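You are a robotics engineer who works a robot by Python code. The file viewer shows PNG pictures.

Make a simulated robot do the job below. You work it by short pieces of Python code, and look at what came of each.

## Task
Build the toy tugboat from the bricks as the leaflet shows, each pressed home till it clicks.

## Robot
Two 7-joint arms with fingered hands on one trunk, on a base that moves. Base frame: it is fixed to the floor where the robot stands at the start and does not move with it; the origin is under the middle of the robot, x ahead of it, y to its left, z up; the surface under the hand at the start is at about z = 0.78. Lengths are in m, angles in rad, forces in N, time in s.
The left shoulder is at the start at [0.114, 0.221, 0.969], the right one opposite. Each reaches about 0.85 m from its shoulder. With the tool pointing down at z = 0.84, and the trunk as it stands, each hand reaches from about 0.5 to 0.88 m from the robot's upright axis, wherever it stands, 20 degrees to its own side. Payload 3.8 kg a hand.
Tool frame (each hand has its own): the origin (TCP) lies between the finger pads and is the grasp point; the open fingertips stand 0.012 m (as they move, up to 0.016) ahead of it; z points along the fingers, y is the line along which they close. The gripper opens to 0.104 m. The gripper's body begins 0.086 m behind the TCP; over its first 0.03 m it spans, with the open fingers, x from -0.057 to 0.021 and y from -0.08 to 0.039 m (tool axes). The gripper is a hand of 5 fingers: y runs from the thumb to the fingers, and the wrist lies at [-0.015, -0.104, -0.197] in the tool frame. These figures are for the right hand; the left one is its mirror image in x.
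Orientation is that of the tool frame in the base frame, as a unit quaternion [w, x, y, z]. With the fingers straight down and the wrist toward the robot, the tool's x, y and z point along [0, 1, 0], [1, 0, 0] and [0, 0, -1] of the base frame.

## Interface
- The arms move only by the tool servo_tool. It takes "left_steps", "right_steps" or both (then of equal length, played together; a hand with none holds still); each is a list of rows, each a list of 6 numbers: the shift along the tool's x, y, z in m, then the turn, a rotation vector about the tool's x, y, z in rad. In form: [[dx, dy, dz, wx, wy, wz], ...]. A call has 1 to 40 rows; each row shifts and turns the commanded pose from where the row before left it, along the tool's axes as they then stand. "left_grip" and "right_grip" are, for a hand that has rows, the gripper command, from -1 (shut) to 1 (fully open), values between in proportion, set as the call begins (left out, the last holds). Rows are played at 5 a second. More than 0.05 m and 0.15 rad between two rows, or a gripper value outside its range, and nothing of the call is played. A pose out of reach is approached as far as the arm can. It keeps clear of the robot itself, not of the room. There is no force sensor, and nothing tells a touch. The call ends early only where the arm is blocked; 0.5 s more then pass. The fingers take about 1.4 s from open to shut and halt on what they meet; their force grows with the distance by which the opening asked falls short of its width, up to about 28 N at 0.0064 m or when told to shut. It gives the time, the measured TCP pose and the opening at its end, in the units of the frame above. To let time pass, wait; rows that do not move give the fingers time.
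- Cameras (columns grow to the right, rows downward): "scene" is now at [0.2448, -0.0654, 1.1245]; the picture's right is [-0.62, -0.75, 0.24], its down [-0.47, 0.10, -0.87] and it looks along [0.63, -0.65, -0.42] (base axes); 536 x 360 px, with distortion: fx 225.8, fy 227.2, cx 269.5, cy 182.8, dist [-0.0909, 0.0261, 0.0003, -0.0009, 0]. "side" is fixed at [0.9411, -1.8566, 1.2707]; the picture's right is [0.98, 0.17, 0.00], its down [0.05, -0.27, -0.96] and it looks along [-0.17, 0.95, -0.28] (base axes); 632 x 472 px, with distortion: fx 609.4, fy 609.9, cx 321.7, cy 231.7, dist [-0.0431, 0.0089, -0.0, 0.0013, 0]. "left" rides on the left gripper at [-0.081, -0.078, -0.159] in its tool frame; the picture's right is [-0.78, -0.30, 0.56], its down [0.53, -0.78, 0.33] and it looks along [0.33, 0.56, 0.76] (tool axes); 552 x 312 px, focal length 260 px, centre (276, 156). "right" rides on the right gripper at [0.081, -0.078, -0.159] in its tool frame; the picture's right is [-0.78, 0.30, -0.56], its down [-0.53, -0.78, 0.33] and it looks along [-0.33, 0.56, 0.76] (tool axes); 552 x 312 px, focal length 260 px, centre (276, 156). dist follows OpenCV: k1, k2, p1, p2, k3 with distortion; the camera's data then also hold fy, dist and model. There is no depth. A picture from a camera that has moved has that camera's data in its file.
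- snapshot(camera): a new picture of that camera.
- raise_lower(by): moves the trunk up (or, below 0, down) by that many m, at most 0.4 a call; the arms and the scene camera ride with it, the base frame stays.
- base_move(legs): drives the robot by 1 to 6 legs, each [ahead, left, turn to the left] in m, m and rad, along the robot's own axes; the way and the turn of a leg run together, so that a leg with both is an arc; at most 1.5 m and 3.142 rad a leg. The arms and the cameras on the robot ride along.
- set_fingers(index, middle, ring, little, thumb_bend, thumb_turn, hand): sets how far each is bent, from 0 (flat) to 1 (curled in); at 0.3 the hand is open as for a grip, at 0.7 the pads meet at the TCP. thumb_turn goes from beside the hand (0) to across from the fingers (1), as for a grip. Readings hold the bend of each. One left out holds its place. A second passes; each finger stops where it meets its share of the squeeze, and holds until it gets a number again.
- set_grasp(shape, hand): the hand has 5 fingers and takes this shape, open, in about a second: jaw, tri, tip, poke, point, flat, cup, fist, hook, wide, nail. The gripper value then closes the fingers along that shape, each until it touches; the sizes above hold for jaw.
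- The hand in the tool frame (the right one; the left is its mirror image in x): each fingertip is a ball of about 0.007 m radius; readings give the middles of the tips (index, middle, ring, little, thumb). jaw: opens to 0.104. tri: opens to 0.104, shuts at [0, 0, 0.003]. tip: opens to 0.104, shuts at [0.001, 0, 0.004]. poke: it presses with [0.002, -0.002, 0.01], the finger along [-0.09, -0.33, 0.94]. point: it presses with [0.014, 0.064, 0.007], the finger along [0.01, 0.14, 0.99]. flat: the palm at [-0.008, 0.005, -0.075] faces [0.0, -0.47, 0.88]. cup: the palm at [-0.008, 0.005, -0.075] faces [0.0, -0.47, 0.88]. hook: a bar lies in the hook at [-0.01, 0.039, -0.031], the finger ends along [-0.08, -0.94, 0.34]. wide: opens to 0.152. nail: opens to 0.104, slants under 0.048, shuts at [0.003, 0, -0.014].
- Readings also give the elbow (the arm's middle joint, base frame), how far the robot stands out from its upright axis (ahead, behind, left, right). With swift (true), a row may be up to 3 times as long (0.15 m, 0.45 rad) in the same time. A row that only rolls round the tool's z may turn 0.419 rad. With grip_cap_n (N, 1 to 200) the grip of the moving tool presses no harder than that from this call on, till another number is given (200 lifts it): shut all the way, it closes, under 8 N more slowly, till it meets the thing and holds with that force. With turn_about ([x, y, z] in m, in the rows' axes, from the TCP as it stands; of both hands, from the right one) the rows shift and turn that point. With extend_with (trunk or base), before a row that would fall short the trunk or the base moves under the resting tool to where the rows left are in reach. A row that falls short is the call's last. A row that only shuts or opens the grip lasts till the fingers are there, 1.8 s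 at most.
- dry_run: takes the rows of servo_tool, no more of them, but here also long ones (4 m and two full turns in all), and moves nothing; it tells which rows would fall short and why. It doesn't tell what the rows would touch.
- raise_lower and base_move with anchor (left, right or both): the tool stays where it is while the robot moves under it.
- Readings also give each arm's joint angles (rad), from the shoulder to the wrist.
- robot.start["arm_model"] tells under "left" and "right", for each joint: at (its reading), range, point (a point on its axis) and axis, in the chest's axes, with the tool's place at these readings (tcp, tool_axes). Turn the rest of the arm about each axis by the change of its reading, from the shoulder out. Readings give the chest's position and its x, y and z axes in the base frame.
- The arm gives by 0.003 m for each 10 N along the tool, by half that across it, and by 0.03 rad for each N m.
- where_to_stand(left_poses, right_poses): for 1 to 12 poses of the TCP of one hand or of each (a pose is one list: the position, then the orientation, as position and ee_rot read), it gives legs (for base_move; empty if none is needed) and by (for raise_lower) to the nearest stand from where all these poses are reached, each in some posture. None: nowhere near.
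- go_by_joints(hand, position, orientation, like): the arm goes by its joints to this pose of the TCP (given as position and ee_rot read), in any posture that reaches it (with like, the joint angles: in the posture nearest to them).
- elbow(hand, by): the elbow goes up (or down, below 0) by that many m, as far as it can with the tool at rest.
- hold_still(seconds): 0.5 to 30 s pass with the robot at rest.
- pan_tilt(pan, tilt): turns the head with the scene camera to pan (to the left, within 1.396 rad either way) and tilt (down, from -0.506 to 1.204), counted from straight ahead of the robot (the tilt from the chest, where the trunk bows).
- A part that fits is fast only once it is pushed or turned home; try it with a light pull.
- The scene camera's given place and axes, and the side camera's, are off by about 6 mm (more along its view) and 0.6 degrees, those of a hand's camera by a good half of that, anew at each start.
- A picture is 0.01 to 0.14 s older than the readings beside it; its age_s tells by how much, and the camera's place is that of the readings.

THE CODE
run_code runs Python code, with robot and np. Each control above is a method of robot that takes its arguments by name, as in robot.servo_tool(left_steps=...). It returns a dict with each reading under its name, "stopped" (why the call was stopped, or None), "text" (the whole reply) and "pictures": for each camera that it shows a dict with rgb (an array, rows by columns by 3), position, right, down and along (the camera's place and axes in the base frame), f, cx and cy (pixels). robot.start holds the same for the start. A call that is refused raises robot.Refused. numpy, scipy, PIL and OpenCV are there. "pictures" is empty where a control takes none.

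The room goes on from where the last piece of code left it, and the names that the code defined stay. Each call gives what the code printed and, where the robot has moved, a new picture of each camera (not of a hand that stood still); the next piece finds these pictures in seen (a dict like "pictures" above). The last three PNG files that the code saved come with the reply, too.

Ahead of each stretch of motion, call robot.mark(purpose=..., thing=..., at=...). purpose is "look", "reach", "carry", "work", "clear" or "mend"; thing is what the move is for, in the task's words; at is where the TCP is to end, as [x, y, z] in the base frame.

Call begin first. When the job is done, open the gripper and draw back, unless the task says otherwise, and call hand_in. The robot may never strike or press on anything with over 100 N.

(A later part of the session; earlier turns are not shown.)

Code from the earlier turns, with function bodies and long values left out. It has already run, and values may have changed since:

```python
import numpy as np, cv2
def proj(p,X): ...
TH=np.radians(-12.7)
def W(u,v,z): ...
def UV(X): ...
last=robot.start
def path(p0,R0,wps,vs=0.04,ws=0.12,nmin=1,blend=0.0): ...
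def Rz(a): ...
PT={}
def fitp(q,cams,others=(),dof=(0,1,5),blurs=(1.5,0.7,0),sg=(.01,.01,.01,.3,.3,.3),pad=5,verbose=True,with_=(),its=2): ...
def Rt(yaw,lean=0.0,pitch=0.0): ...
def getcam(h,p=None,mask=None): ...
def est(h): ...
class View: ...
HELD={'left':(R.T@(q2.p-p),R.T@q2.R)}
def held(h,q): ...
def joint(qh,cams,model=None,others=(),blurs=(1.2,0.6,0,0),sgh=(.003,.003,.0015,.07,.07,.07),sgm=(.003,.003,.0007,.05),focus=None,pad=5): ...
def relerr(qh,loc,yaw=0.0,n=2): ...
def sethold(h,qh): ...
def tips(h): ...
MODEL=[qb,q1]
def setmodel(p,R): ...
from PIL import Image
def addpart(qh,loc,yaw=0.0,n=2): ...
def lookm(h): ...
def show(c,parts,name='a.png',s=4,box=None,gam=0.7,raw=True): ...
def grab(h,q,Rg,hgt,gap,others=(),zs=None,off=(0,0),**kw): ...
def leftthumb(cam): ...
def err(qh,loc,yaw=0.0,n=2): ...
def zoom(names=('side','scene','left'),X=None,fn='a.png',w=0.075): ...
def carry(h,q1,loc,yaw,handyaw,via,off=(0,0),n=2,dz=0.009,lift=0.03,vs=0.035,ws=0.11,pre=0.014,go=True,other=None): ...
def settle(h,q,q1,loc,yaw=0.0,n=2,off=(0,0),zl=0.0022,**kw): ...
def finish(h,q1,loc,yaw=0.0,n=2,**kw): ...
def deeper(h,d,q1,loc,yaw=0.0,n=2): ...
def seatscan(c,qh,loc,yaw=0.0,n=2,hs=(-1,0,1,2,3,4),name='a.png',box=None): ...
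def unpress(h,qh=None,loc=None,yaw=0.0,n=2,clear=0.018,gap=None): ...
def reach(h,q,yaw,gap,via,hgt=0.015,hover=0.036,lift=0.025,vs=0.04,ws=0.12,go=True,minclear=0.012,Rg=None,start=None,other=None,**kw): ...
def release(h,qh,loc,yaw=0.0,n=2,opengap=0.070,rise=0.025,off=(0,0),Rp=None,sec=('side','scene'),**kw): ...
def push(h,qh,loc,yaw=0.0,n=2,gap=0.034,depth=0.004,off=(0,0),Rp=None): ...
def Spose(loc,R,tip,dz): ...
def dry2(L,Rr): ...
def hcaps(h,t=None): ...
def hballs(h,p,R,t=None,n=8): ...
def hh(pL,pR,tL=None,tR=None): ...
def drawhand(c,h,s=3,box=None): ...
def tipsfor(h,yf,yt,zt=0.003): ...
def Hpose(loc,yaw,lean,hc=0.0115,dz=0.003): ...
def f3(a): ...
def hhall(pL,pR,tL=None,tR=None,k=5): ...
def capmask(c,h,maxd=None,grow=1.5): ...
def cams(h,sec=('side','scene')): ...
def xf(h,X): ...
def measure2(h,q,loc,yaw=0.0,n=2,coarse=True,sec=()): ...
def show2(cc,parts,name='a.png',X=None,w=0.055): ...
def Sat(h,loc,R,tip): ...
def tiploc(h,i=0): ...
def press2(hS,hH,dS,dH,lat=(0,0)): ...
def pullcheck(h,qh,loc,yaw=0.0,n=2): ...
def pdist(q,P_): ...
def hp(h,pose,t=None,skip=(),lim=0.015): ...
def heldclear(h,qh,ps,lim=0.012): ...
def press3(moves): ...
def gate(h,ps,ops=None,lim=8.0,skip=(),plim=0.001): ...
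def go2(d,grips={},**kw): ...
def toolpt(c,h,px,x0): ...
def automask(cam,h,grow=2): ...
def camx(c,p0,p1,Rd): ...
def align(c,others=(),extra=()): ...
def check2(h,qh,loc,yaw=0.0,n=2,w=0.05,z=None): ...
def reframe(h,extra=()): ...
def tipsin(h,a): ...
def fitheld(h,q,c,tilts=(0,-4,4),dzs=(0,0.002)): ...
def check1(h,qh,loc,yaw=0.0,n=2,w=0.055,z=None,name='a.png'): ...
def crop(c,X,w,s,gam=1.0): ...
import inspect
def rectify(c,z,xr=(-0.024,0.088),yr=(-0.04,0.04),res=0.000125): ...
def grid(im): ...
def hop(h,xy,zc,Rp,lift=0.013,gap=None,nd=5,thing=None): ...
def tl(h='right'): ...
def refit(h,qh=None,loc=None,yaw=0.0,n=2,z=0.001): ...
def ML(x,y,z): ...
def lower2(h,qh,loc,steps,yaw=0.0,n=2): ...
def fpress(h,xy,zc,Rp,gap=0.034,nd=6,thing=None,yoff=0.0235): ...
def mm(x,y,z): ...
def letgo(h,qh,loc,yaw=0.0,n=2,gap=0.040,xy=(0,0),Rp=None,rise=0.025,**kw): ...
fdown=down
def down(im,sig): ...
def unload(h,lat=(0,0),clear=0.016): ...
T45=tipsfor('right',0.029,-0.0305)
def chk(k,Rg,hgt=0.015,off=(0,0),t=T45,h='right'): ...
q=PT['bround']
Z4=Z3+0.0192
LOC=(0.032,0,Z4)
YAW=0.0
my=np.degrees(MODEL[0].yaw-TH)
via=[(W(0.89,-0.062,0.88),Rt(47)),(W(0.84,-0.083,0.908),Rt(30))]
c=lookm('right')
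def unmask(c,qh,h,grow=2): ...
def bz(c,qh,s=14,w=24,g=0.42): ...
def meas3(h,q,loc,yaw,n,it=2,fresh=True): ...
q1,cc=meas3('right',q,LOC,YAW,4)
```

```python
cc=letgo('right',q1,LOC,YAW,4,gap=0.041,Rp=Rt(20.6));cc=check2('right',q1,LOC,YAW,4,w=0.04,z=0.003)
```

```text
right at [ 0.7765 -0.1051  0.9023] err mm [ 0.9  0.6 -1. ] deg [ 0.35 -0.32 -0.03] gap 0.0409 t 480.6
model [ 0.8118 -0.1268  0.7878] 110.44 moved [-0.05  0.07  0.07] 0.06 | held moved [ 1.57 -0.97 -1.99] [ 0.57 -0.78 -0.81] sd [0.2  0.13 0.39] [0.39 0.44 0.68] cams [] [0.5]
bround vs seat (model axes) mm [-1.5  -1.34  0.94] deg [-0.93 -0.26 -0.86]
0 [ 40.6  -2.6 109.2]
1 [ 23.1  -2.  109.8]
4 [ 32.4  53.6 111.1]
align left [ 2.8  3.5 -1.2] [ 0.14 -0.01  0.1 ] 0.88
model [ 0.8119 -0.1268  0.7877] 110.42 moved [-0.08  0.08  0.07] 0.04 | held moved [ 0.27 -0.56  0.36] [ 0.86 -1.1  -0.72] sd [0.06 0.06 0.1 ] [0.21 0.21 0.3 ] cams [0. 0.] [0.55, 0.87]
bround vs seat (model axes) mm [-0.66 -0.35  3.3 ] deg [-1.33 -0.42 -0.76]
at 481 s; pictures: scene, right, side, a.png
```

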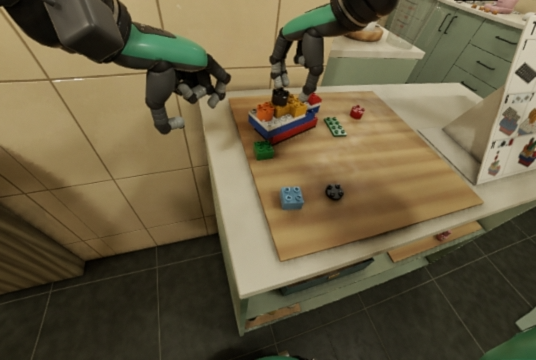

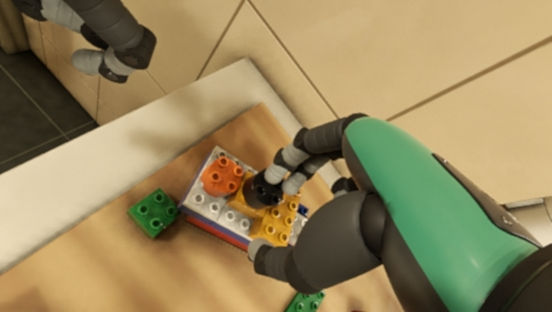

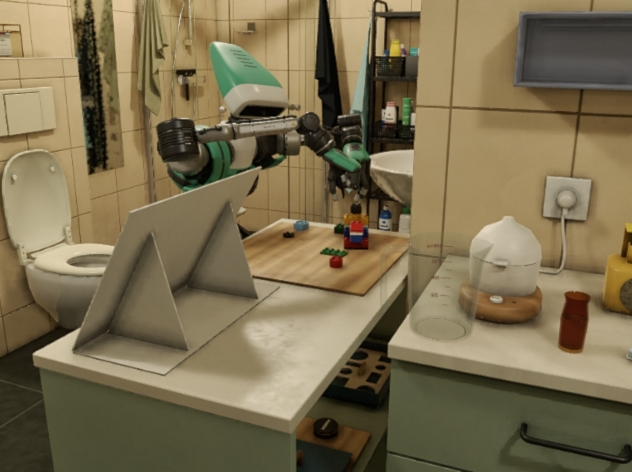

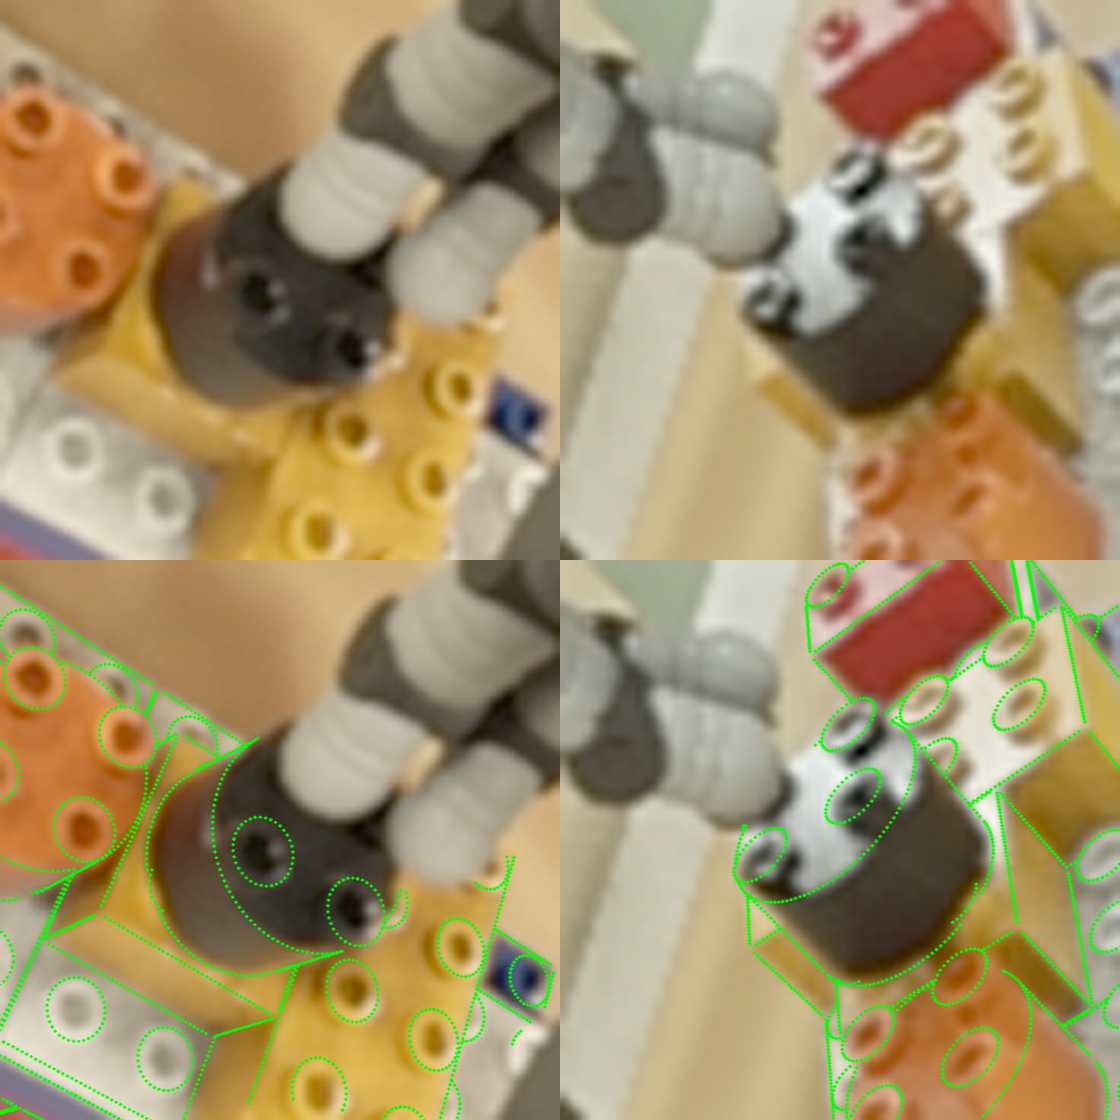

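```python
fdown('right',q1,LOC,14,xy=(-0.0003,0),ballh=8.5)
c=lookm('right');seatscan(c,q1,LOC,YAW,4,name='b.png');cc=check2('right',q1,LOC,YAW,4,w=0.04,z=0.001)
```

```text
[[-0.1, 1.6, -3.8], [-0.2, 2.2, -8.5], [-0.2, 1.7, -12.7], [-0.2, 1.3, -17.0], [-0.2, 0.8, -21.2], [-0.2, 0.3, -25.5]]
right [ 0.7764 -0.106   0.8886] lag [-0.4 -0.9 10.8] deg [ 0.48 -1.71 -0.01] [[8.2, 26.3, 4.2], [-9.3, 26.6, 3.1], [0.8, -27.9, 2.8]]
t 482.5
0 [40.2 -0.4 97.4]
1 [22.7 -0.7 98.6]
4 [32.6 53.8 97.2]
seat scan [(-1, 0.57), (0, 0.558), (1, 0.545), (2, 0.544), (3, 0.552), (4, 0.56)]
align left [ 2.2  1.3 -2.9] [-0.02  0.02 -0.02] 0.79
model [ 0.8121 -0.1282  0.7894] 110.36 moved [-0.1   0.02  0.17] 0.01 | held moved [ 0.59 -0.3  -0.89] [ 0.34  0.38 -0.68] sd [0.07 0.08 0.12] [0.31 0.27 0.37] cams [ 0.3 -0. ] [0.51, 0.78]
bround vs seat (model axes) mm [-0.46 -0.5  -0.06] deg [ 0.24 -0.45 -0.68]
at 483 s; pictures: scene, right, side, b.png, a.png
```

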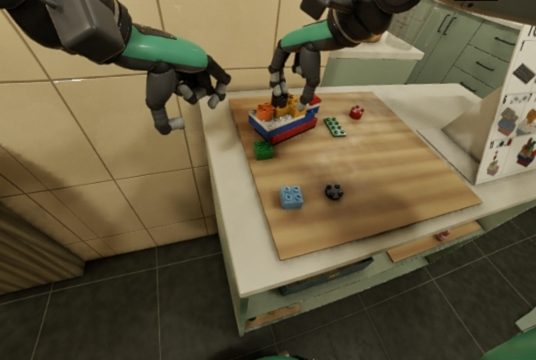

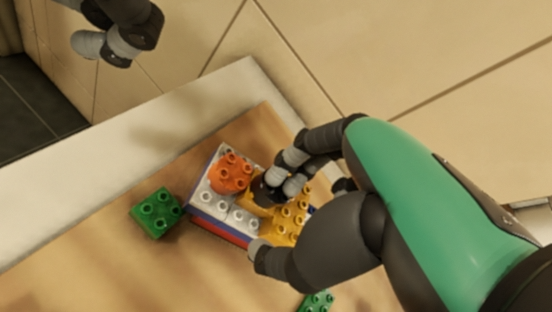

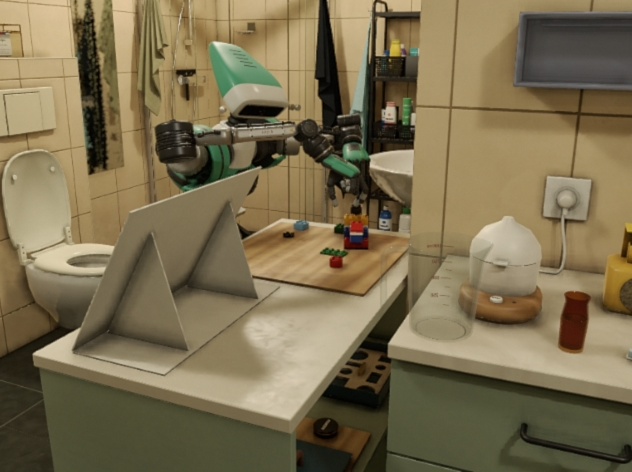

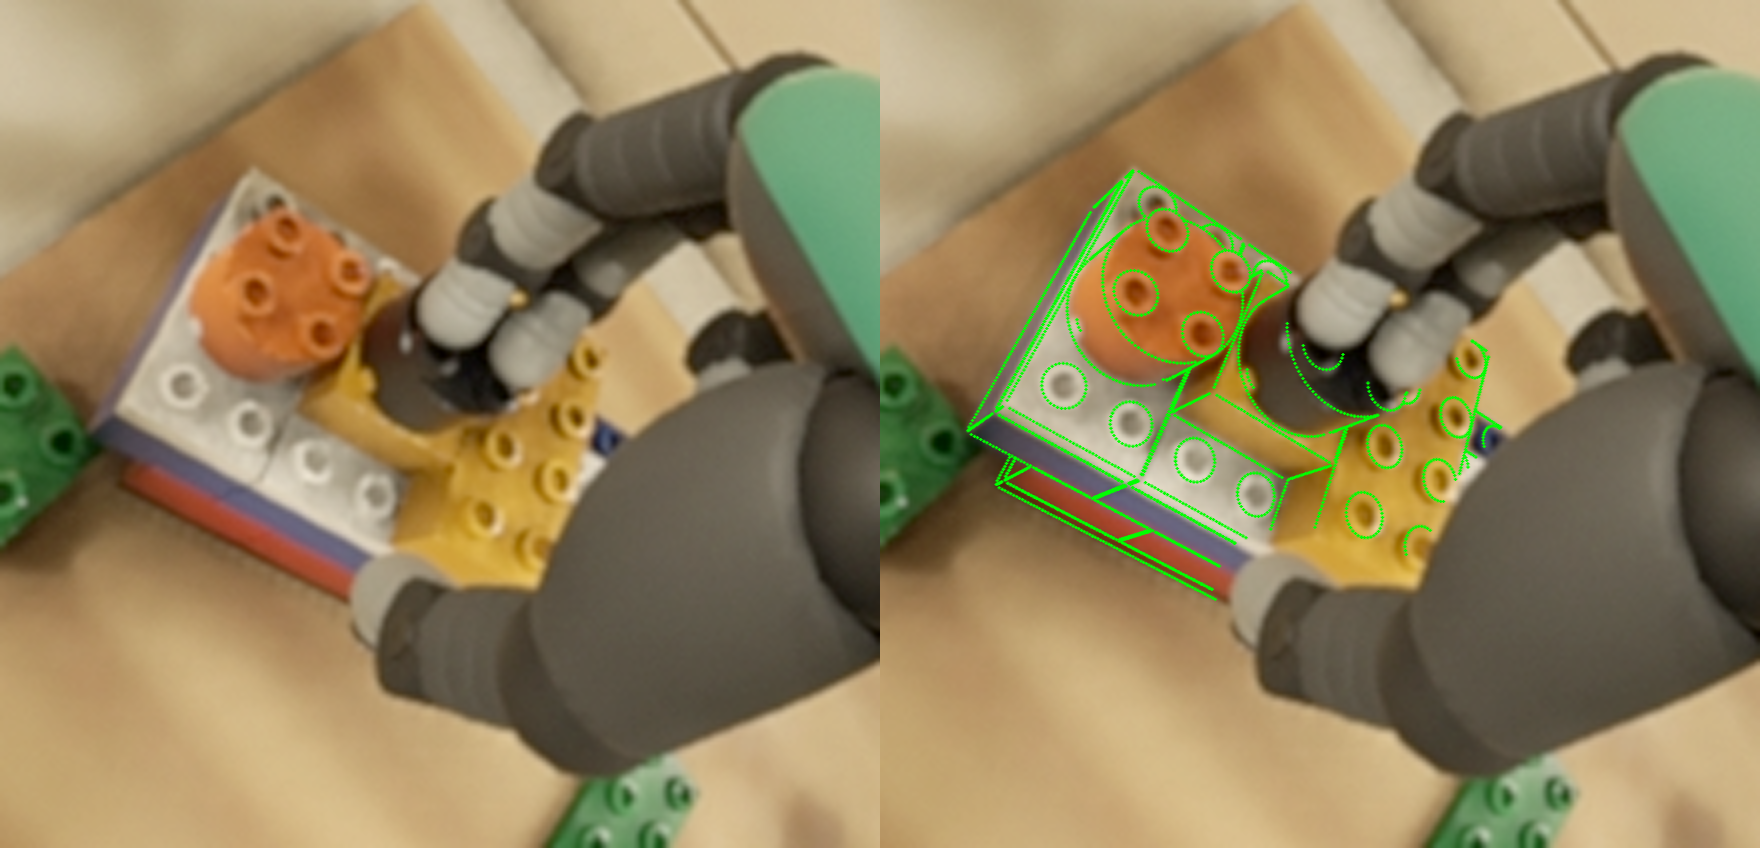

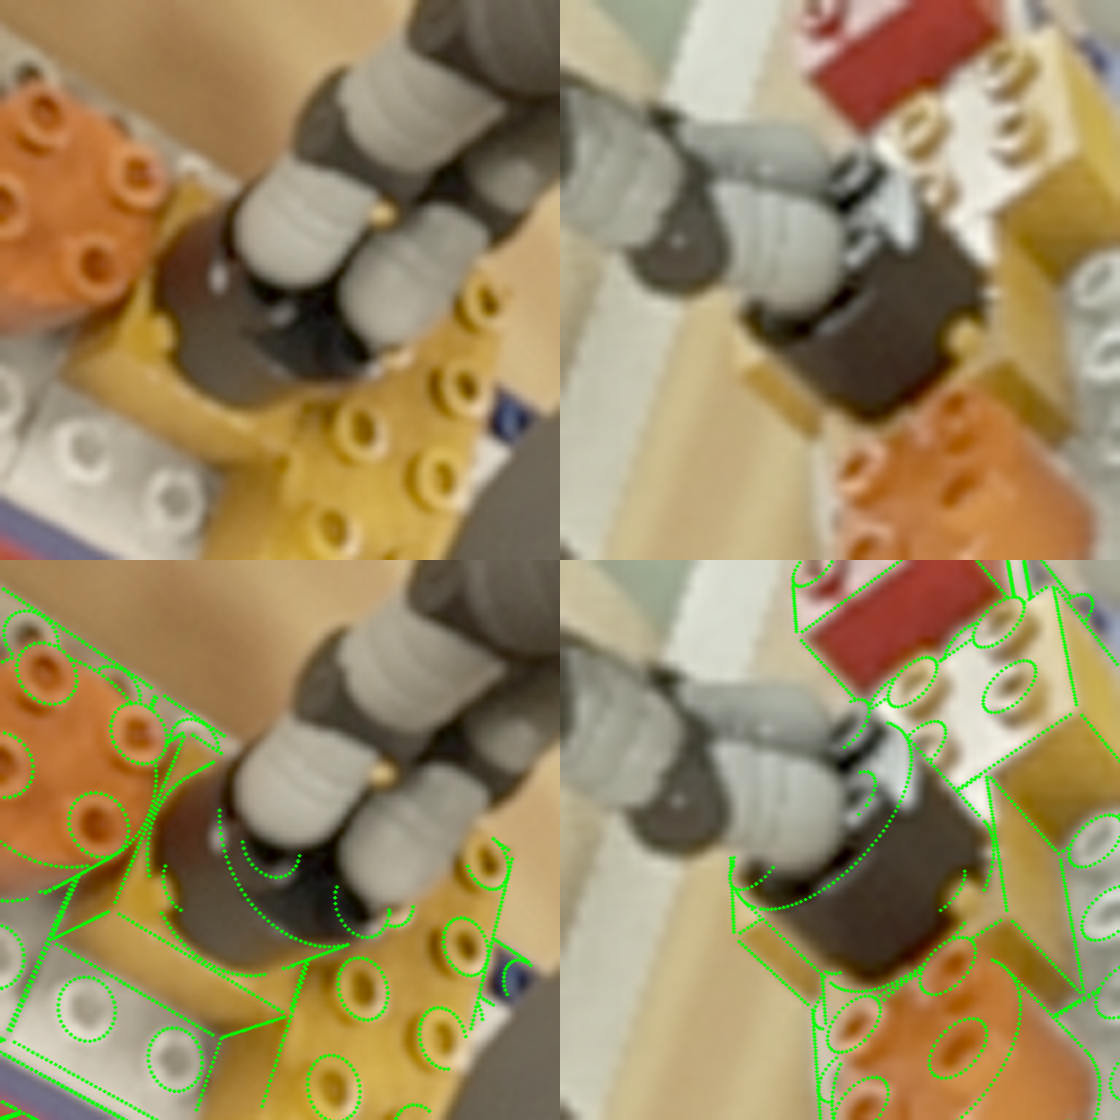

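```python
unload('right',(0,2.0),clear=0.019)
refit('right',q1,LOC,YAW,4,z=0);cc=check2('right',q1,LOC,YAW,4,w=0.04,z=0.001);addpart(q1,LOC,YAW,4);setmodel(np.r_[MODEL[0].p[:2],0.7885],Rz(MODEL[0].yaw))
q=PT['lblue'];print(UV(q.p),np.degrees(q.yaw-TH));Rg=Rt(np.degrees(q.yaw-TH)+90);chk('lblue',Rg)
via=[(W(0.715,-0.095,0.905),Rt(42)),(W(0.64,-0.07,0.87),Rt(74))]
st=est('right');pg=q.p+[0,0,0.015];ps=path(*st,via+[(pg+[0,0,0.048],Rg),(pg+[0,0,0.036],Rg)],vs=0.04)
print([hp('right',p_,T45,lim=0.012) for p_ in ps]);gate('right',ps+[(pg,Rg)],skip=('lblue',))
reach('right',q,0,0.045,via,Rg=Rg,lift=0,go=False)
```

```text
right at [ 0.7762 -0.1052  0.9076] err mm [2.7 1.4 0. ] deg [ 0.3  -0.16 -0.03] gap 0.0418 t 484.1
base uv [ 0.8131 -0.1248  0.7885] yaw 109.55 | moved mm [0.91 3.41 0.  ] deg [ 0.    0.   -0.81] | sd [0.02 0.02 0.03] cost [0.53]
align left [ 2.1  1.2 -2.1] [-0.12 -0.13 -0.12] 0.77
model [ 0.8133 -0.1249  0.7878] 109.56 moved [ 0.02 -0.01 -0.12] 0.01 | held moved [ 0.58 -0.4  -1.34] [ 0.92 -0.32  1.04] sd [0.07 0.06 0.08] [0.17 0.19 0.22] cams [-0.2  0.2] [0.59, 0.75]
bround vs seat (model axes) mm [-0.43 -0.5  -0.22] deg [-0.61 -0.76  1.03]
[ 0.6259 -0.0655  0.787 ] -10.420990179932607
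lblue {}
[[], [], [], [], [], [], [], [], [], [], []]
hands min 54.9 hits []
rows 11 ikerr 0.0 clear [0.204 0.289] elbow [ 0.391 -0.406  1.009] minz 1.009 [-0.7   1.8   1.12  2.26  2.04 -0.98 -0.62]
at 484 s; pictures: scene, right, side, a.png
```

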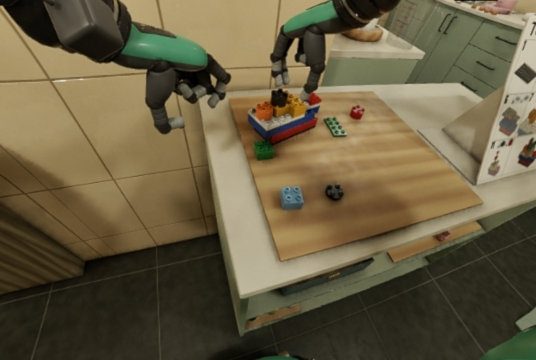

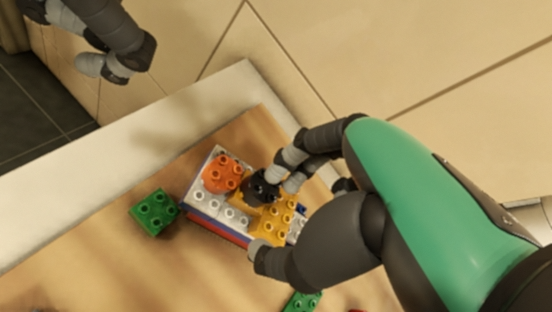

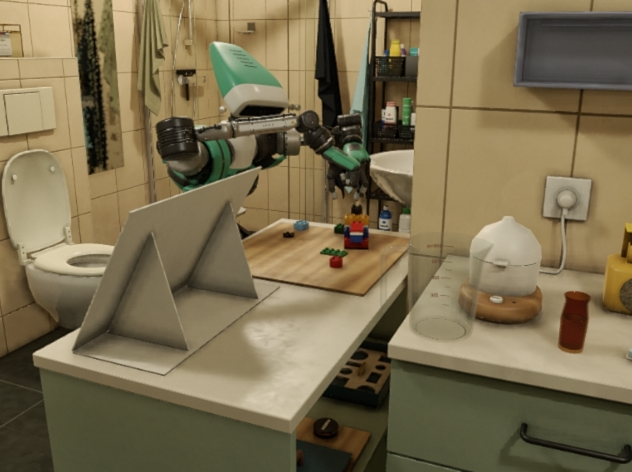

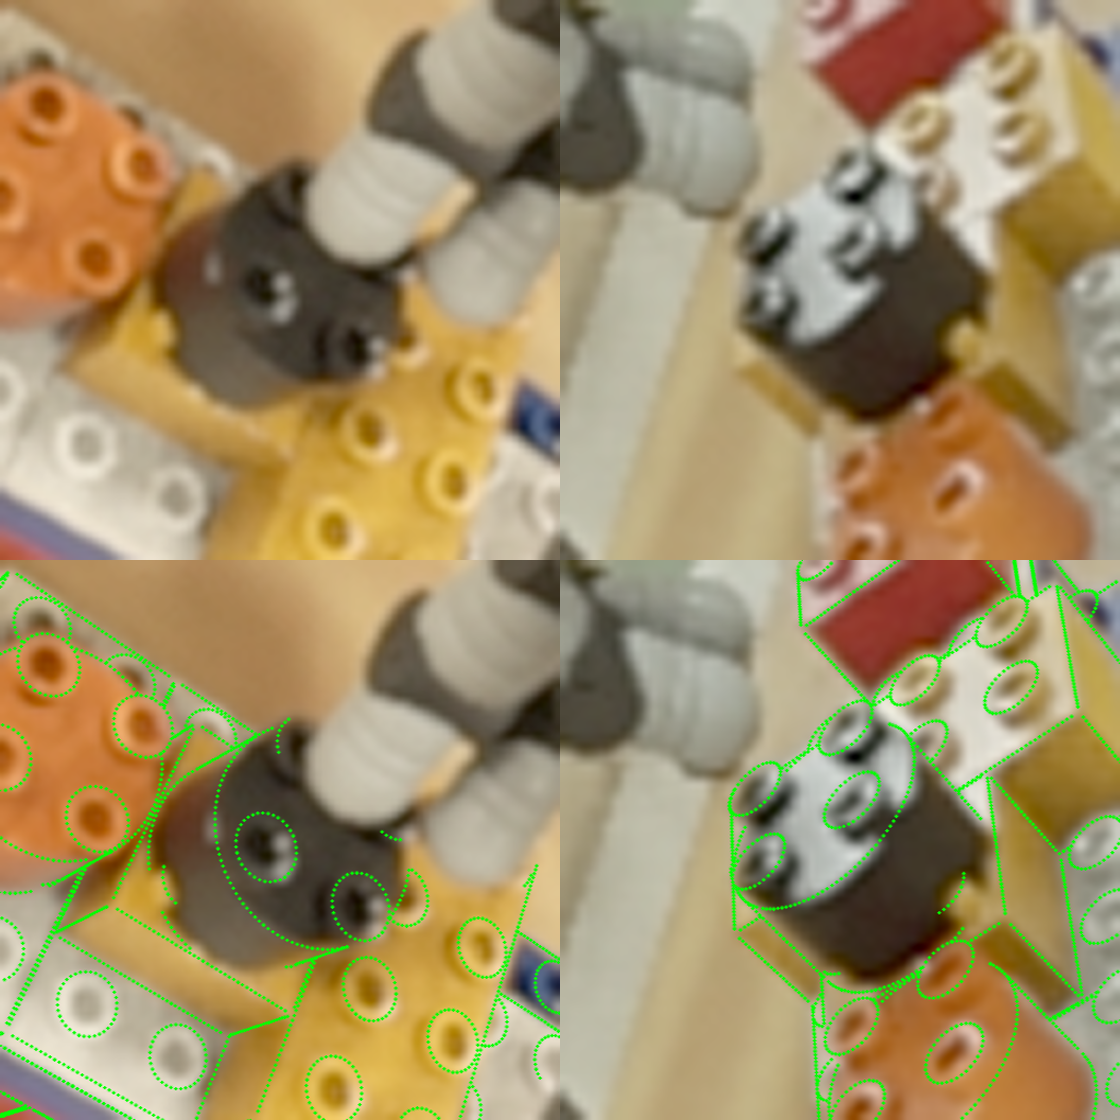

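```python
c=reach('right',q,0,0.045,via,Rg=Rg,lift=0)
```

```text
rows 11 ikerr 0.0 clear [0.204 0.289] elbow [ 0.391 -0.406  1.009] minz 1.009 [-0.7   1.8   1.12  2.26  2.04 -0.98 -0.62]
right [ 0.6264 -0.0662  0.8394] t 486.8 elbow [ 0.3921 -0.4037  1.0174] tri [0.53, 0.53, 0.95, 0.96, 0.52, 1.0]
lblue uv [ 0.6273 -0.0673  0.787 ] yaw -10.45 | moved mm [ 1.39 -1.84  0.  ] deg [ 0.    0.   -0.03] | sd [0.02 0.02 0.1 ] cost [0.46]
at 487 s; pictures: scene, right, side, a.png
```

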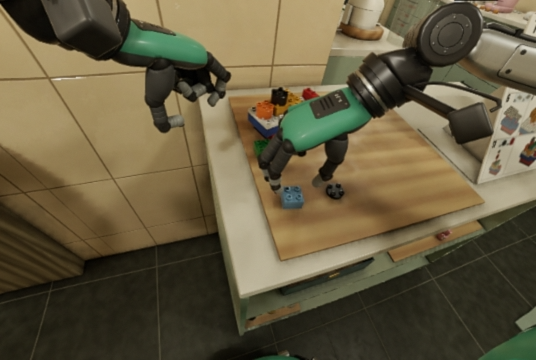

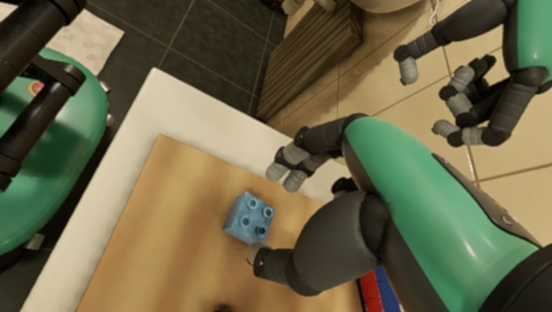

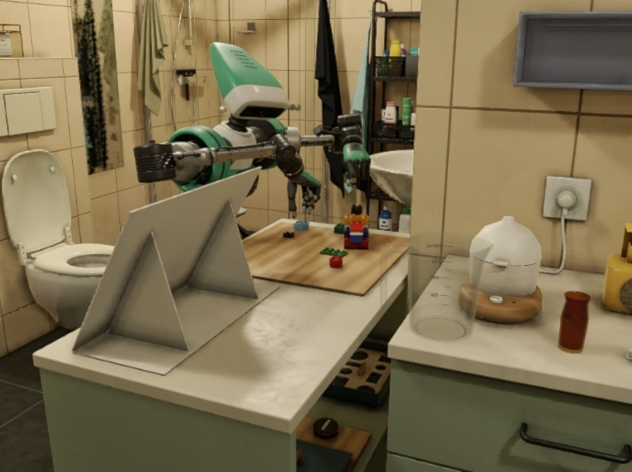

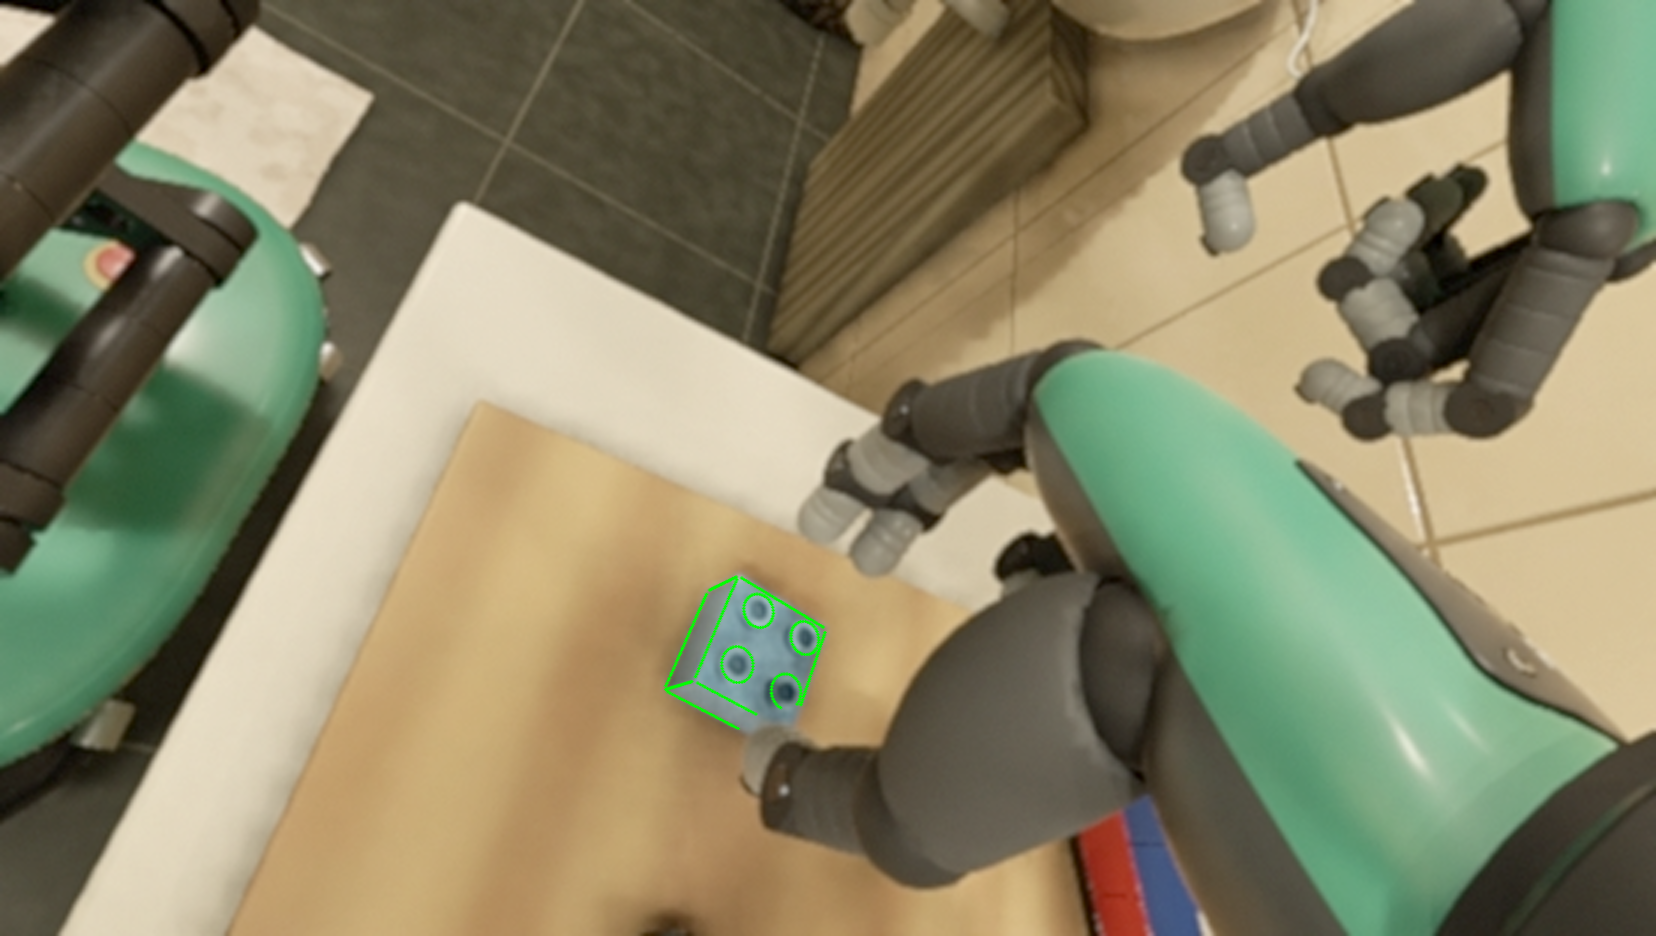

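```python
Rg=Rt(np.degrees(q.yaw-TH)+90)
q1,c=grab('right',q,Rg,0.016,0.022);show(c,[q1],'b.png')
LOC=(0.0,0,Z4);YAW=0.0;my=np.degrees(MODEL[0].yaw-TH)
via=[(W(0.665,-0.095,0.875),Rt(66)),(W(0.765,-0.14,0.905),Rt(34))]
ps=carry('right',q1,LOC,YAW,my-90,via,n=4,off=(-0.004,0),dz=0.010,go=False);gate('right',ps,skip=('lblue',),plim=0.003);print(heldclear('right',q1,ps))
```

```text
right at [ 0.6302 -0.0658  0.803 ] err mm [2.9 1.6 0. ] deg [-0.11 -0.35 -0.03] gap 0.0446 t 488.2
lblue uv [ 0.6279 -0.0678  0.787 ] yaw -9.87 | moved mm [ 0.59 -0.51  0.  ] deg [0.   0.   0.58] | sd [0.02 0.02 0.08] cost [0.48]
in tool [ 1.5 -0.1 15.8] elbow [ 0.3943 -0.4041  1.0102]
right at [ 0.627  -0.0656  0.8027] gap 0.0298 t 489.1
[[8.8, 20.0, 3.6], [-8.7, 20.0, 2.7], [-0.6, -21.9, 1.2]]
lblue uv [ 0.6275 -0.0689  0.787 ] yaw -9.72 | moved mm [-0.4  -1.05  0.  ] deg [-0.06 -0.59  0.15] | sd [0.07 0.09 0.22 0.17 0.13] cost [0.35]
held [-0.2 -0.8 15.6]
rows 15 ikerr 0.0002 clear [0.202 0.245] elbow [ 0.452 -0.364  1.072] minz 1.013 [-0.52  2.13  1.05  1.8   1.66 -0.97  0.44]
hands min 74.2 hits []
[(48, 'bplate'), (54, 'bplate'), (62, 'bplate'), (67, 'green2'), (64, 'whiteA'), (48, 'yel4'), (36, 'yel4'), (28, 'yel4'), (18, 'bround'), (6, 'bround'), (9, 'bround'), (10, 'bround'), (7, 'bround'), (5, 'bround'), (4, 'bround')]
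at 489 s; pictures: scene, right, side, b.png
```

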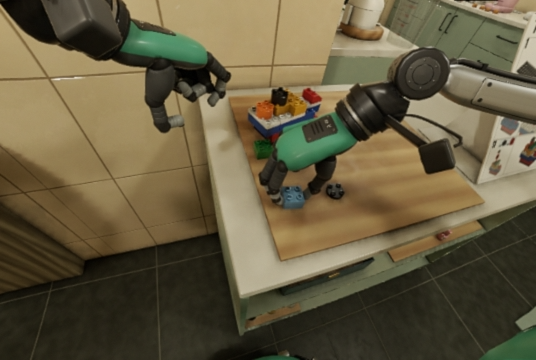

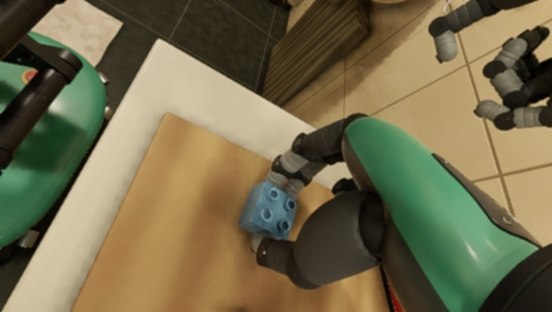

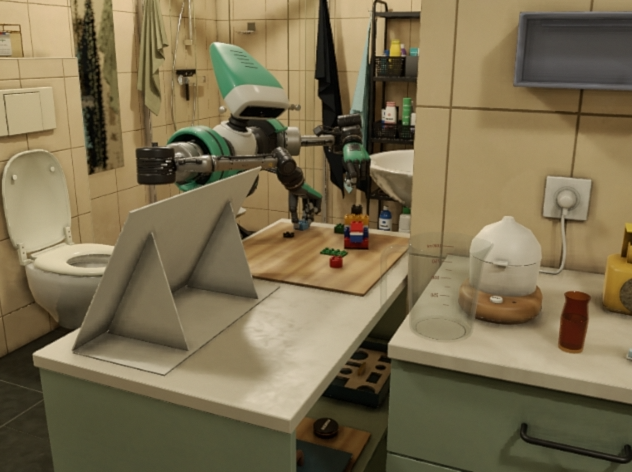

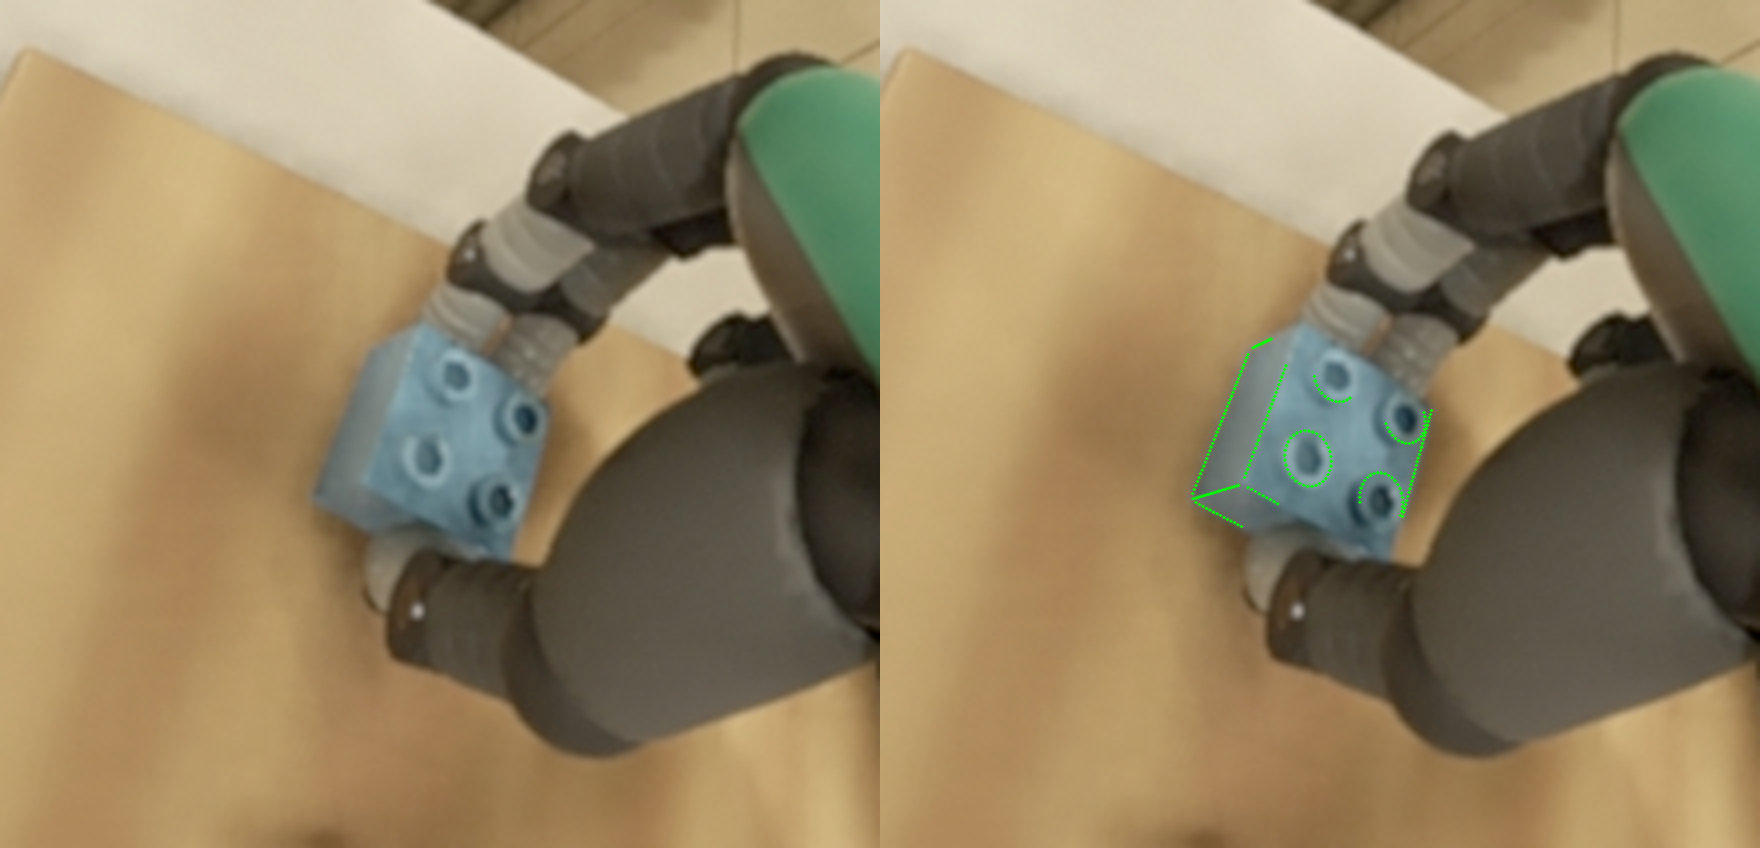

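```python
via=[(W(0.668,-0.10,0.875),Rt(66)),(W(0.772,-0.155,0.906),Rt(32))]
ps=carry('right',q1,LOC,YAW,my-90,via,n=4,off=(-0.004,0),dz=0.010,go=False);gate('right',ps,skip=('lblue',),plim=0.004);print(heldclear('right',q1,ps))
carry('right',q1,LOC,YAW,my-90,via,n=4,off=(-0.004,0),dz=0.010)
q1,cc=measure2('right',q,LOC,YAW,4);q1,cc=measure2('right',q,LOC,YAW,4,coarse=False);show2(cc,MODEL+[q1],w=0.04)
```

```text
rows 15 ikerr 0.0001 clear [0.201 0.23 ] elbow [ 0.452 -0.364  1.072] minz 1.013 [-0.53  2.13  1.06  1.8   1.66 -0.98  0.44]
hands min 74.4 hits []
[(48, 'bplate'), (54, 'bplate'), (61, 'bplate'), (68, 'green2'), (63, 'white4'), (47, 'yel4'), (38, 'yel4'), (30, 'yel4'), (26, 'bround'), (15, 'bround'), (12, 'bround'), (10, 'bround'), (7, 'bround'), (5, 'bround'), (4, 'bround')]
rows 15 ikerr 0.0001 clear [0.201 0.23 ] elbow [ 0.452 -0.364  1.072] minz 1.013 [-0.53  2.13  1.06  1.8   1.66 -0.98  0.44]
right [ 0.8157 -0.1251  0.8843] t 492.7 [[9.4, 20.3, 3.7], [-9.7, 20.2, 3.8], [-0.6, -20.8, 2.4]] elbow [ 0.4553 -0.3618  1.0682]
model [ 0.8126 -0.1254  0.7889] 109.6 moved [-0.13  0.07  0.37] 0.28 | held moved [-1.12  1.05  2.02] [ 0.67  0.75 -0.56] sd [0.16 0.15 0.24] [0.24 0.3  0.19] cams [] [0.55]
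align left [ 2.5  2.3 -2.6] [ 0.11 -0.1  -0.04] 0.69
model [ 0.8125 -0.1254  0.7889] 109.62 moved [-0.02  0.01  0.06] 0.01 | held moved [-0.16  0.02  0.11] [-0.26  0.4   0.14] sd [0.09 0.08 0.11] [0.2  0.25 0.17] cams [ 0.1 -0.1] [0.55, 0.71]
lblue vs seat (model axes) mm [ 0.24 -0.33 11.26] deg [ 0.99 -0.97 -0.52]
held [ 1.4 -1.8 13.5]
model [ 0.8125 -0.1254  0.789 ] 109.61 moved [-0.02 -0.    0.05] -0.01 | held moved [-0.56  0.36  0.85] [ 0.43  0.11 -0.28] sd [0.17 0.14 0.26] [0.21 0.31 0.19] cams [] [0.55]
align left [ 2.5  2.3 -2.7] [ 0.11 -0.08 -0.05] 0.61
model [ 0.8125 -0.1254  0.789 ] 109.62 moved [ 0.    0.01 -0.  ] 0.01 | held moved [ 0.47 -0.35 -0.78] [-0.47  0.03  0.19] sd [0.08 0.08 0.1 ] [0.2  0.25 0.17] cams [ 0. -0.] [0.55, 0.62]
lblue vs seat (model axes) mm [ 0.26 -0.24 11.28] deg [ 1.13 -0.98 -0.62]
held [ 1.4 -1.9 13.4]
at 493 s; pictures: scene, right, side, a.png
```

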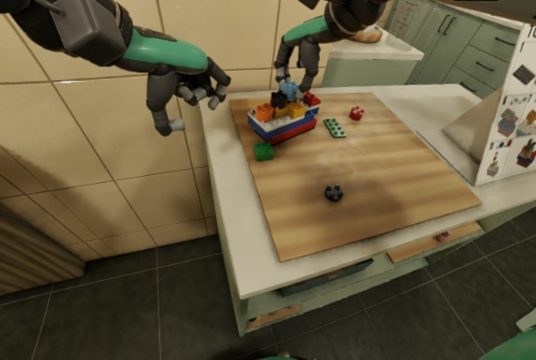

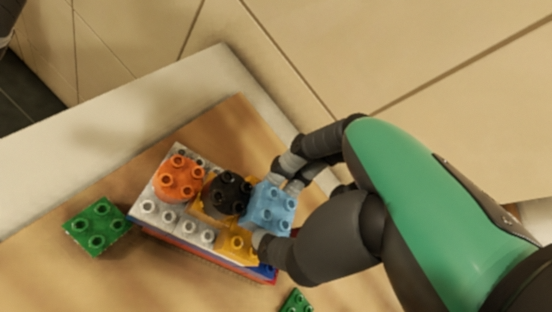

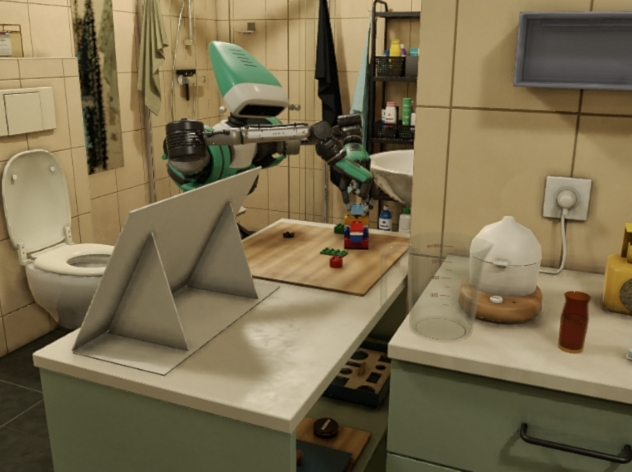

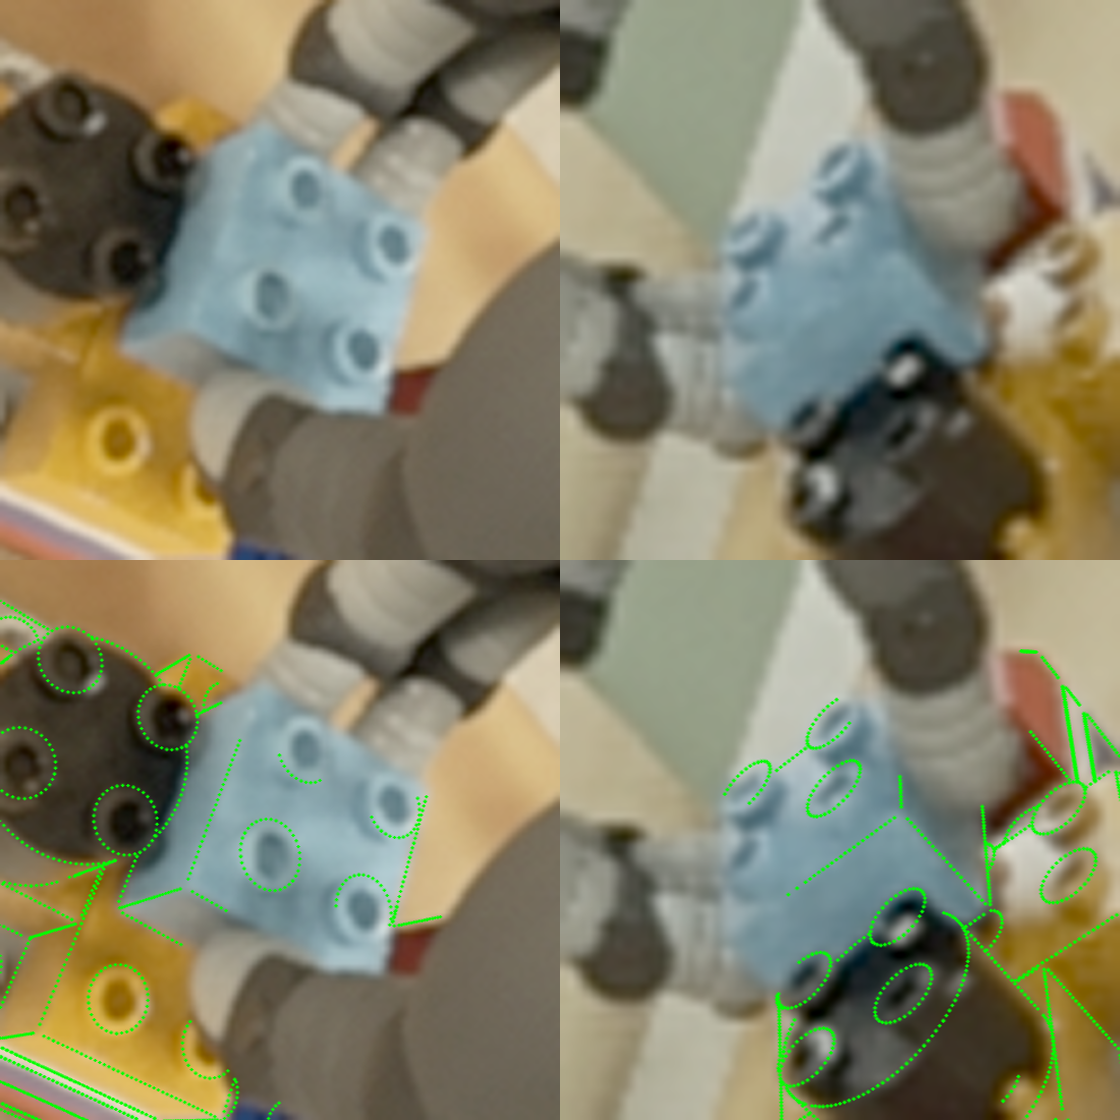

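```python
print(q.name,last['clock'],UV(est('right')[0]),last['right_finger_gap'])
assert q.name=='lblue' and abs(last['clock']-492.7)<0.5
lower2('right',q1,LOC,[(-0.3,0.1,10.0),(-0.2,0.15,7.2),(-0.05,0.15,5.0),(0.0,0.15,3.4),(0.0,0.15,2.7)],YAW,4)
for k in range(2): q1,cc=measure2('right',q,LOC,YAW,4,coarse=False)
show2(cc,MODEL+[q1],w=0.04)
```

```text
lblue 492.7 [ 0.815  -0.1259  0.8841] 0.0254
right at [ 0.8165 -0.1264  0.8777] err mm [ 2.  -0.3  2.2] deg [ 0.33 -0.15 -0.03] gap 0.0262 t 494.2
model [ 0.8135 -0.1263  0.7876] 109.74 moved [ 0.99 -0.87 -1.4 ] 0.12 | held moved [ 0.33 -0.57 -0.53] [-0.46 -0.68 -0.02] sd [0.15 0.13 0.2 ] [0.22 0.28 0.16] cams [] [0.52]
align left [ 1.1  2.8 -1.5] [ 0.15  0.01 -0.16] 0.67
model [ 0.8136 -0.1263  0.7874] 109.74 moved [ 0.05 -0.   -0.14] -0.0 | held moved [-0.51  0.33  0.7 ] [0.44 0.23 0.  ] sd [0.08 0.07 0.09] [0.18 0.24 0.15] cams [-0.3  0.1] [0.52, 0.67]
lblue vs seat (model axes) mm [-0.01  0.49  4.08] deg [-0.4   0.14 -0.16]
held [ 1.2 -2.1 13.3]
model [ 0.8135 -0.1263  0.7875] 109.74 moved [-0.02  0.    0.06] -0.01 | held moved [ 0.3  -0.19 -0.4 ] [-0.32 -0.15  0.04] sd [0.14 0.12 0.19] [0.2  0.28 0.15] cams [] [0.49]
align left [ 1.1  2.8 -1.4] [ 0.13 -0.   -0.16] 0.7
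model [ 0.8135 -0.1263  0.7875] 109.74 moved [ 0.    0.   -0.02] 0.0 | held moved [-0.34  0.22  0.45] [ 0.32  0.16 -0.04] sd [0.08 0.07 0.09] [0.18 0.25 0.15] cams [-0.  0.] [0.49, 0.71]
lblue vs seat (model axes) mm [0.01 0.5  4.08] deg [-0.38  0.14 -0.15]
held [ 1.2 -2.1 13.2]
at 494 s; pictures: scene, right, side, a.png
```

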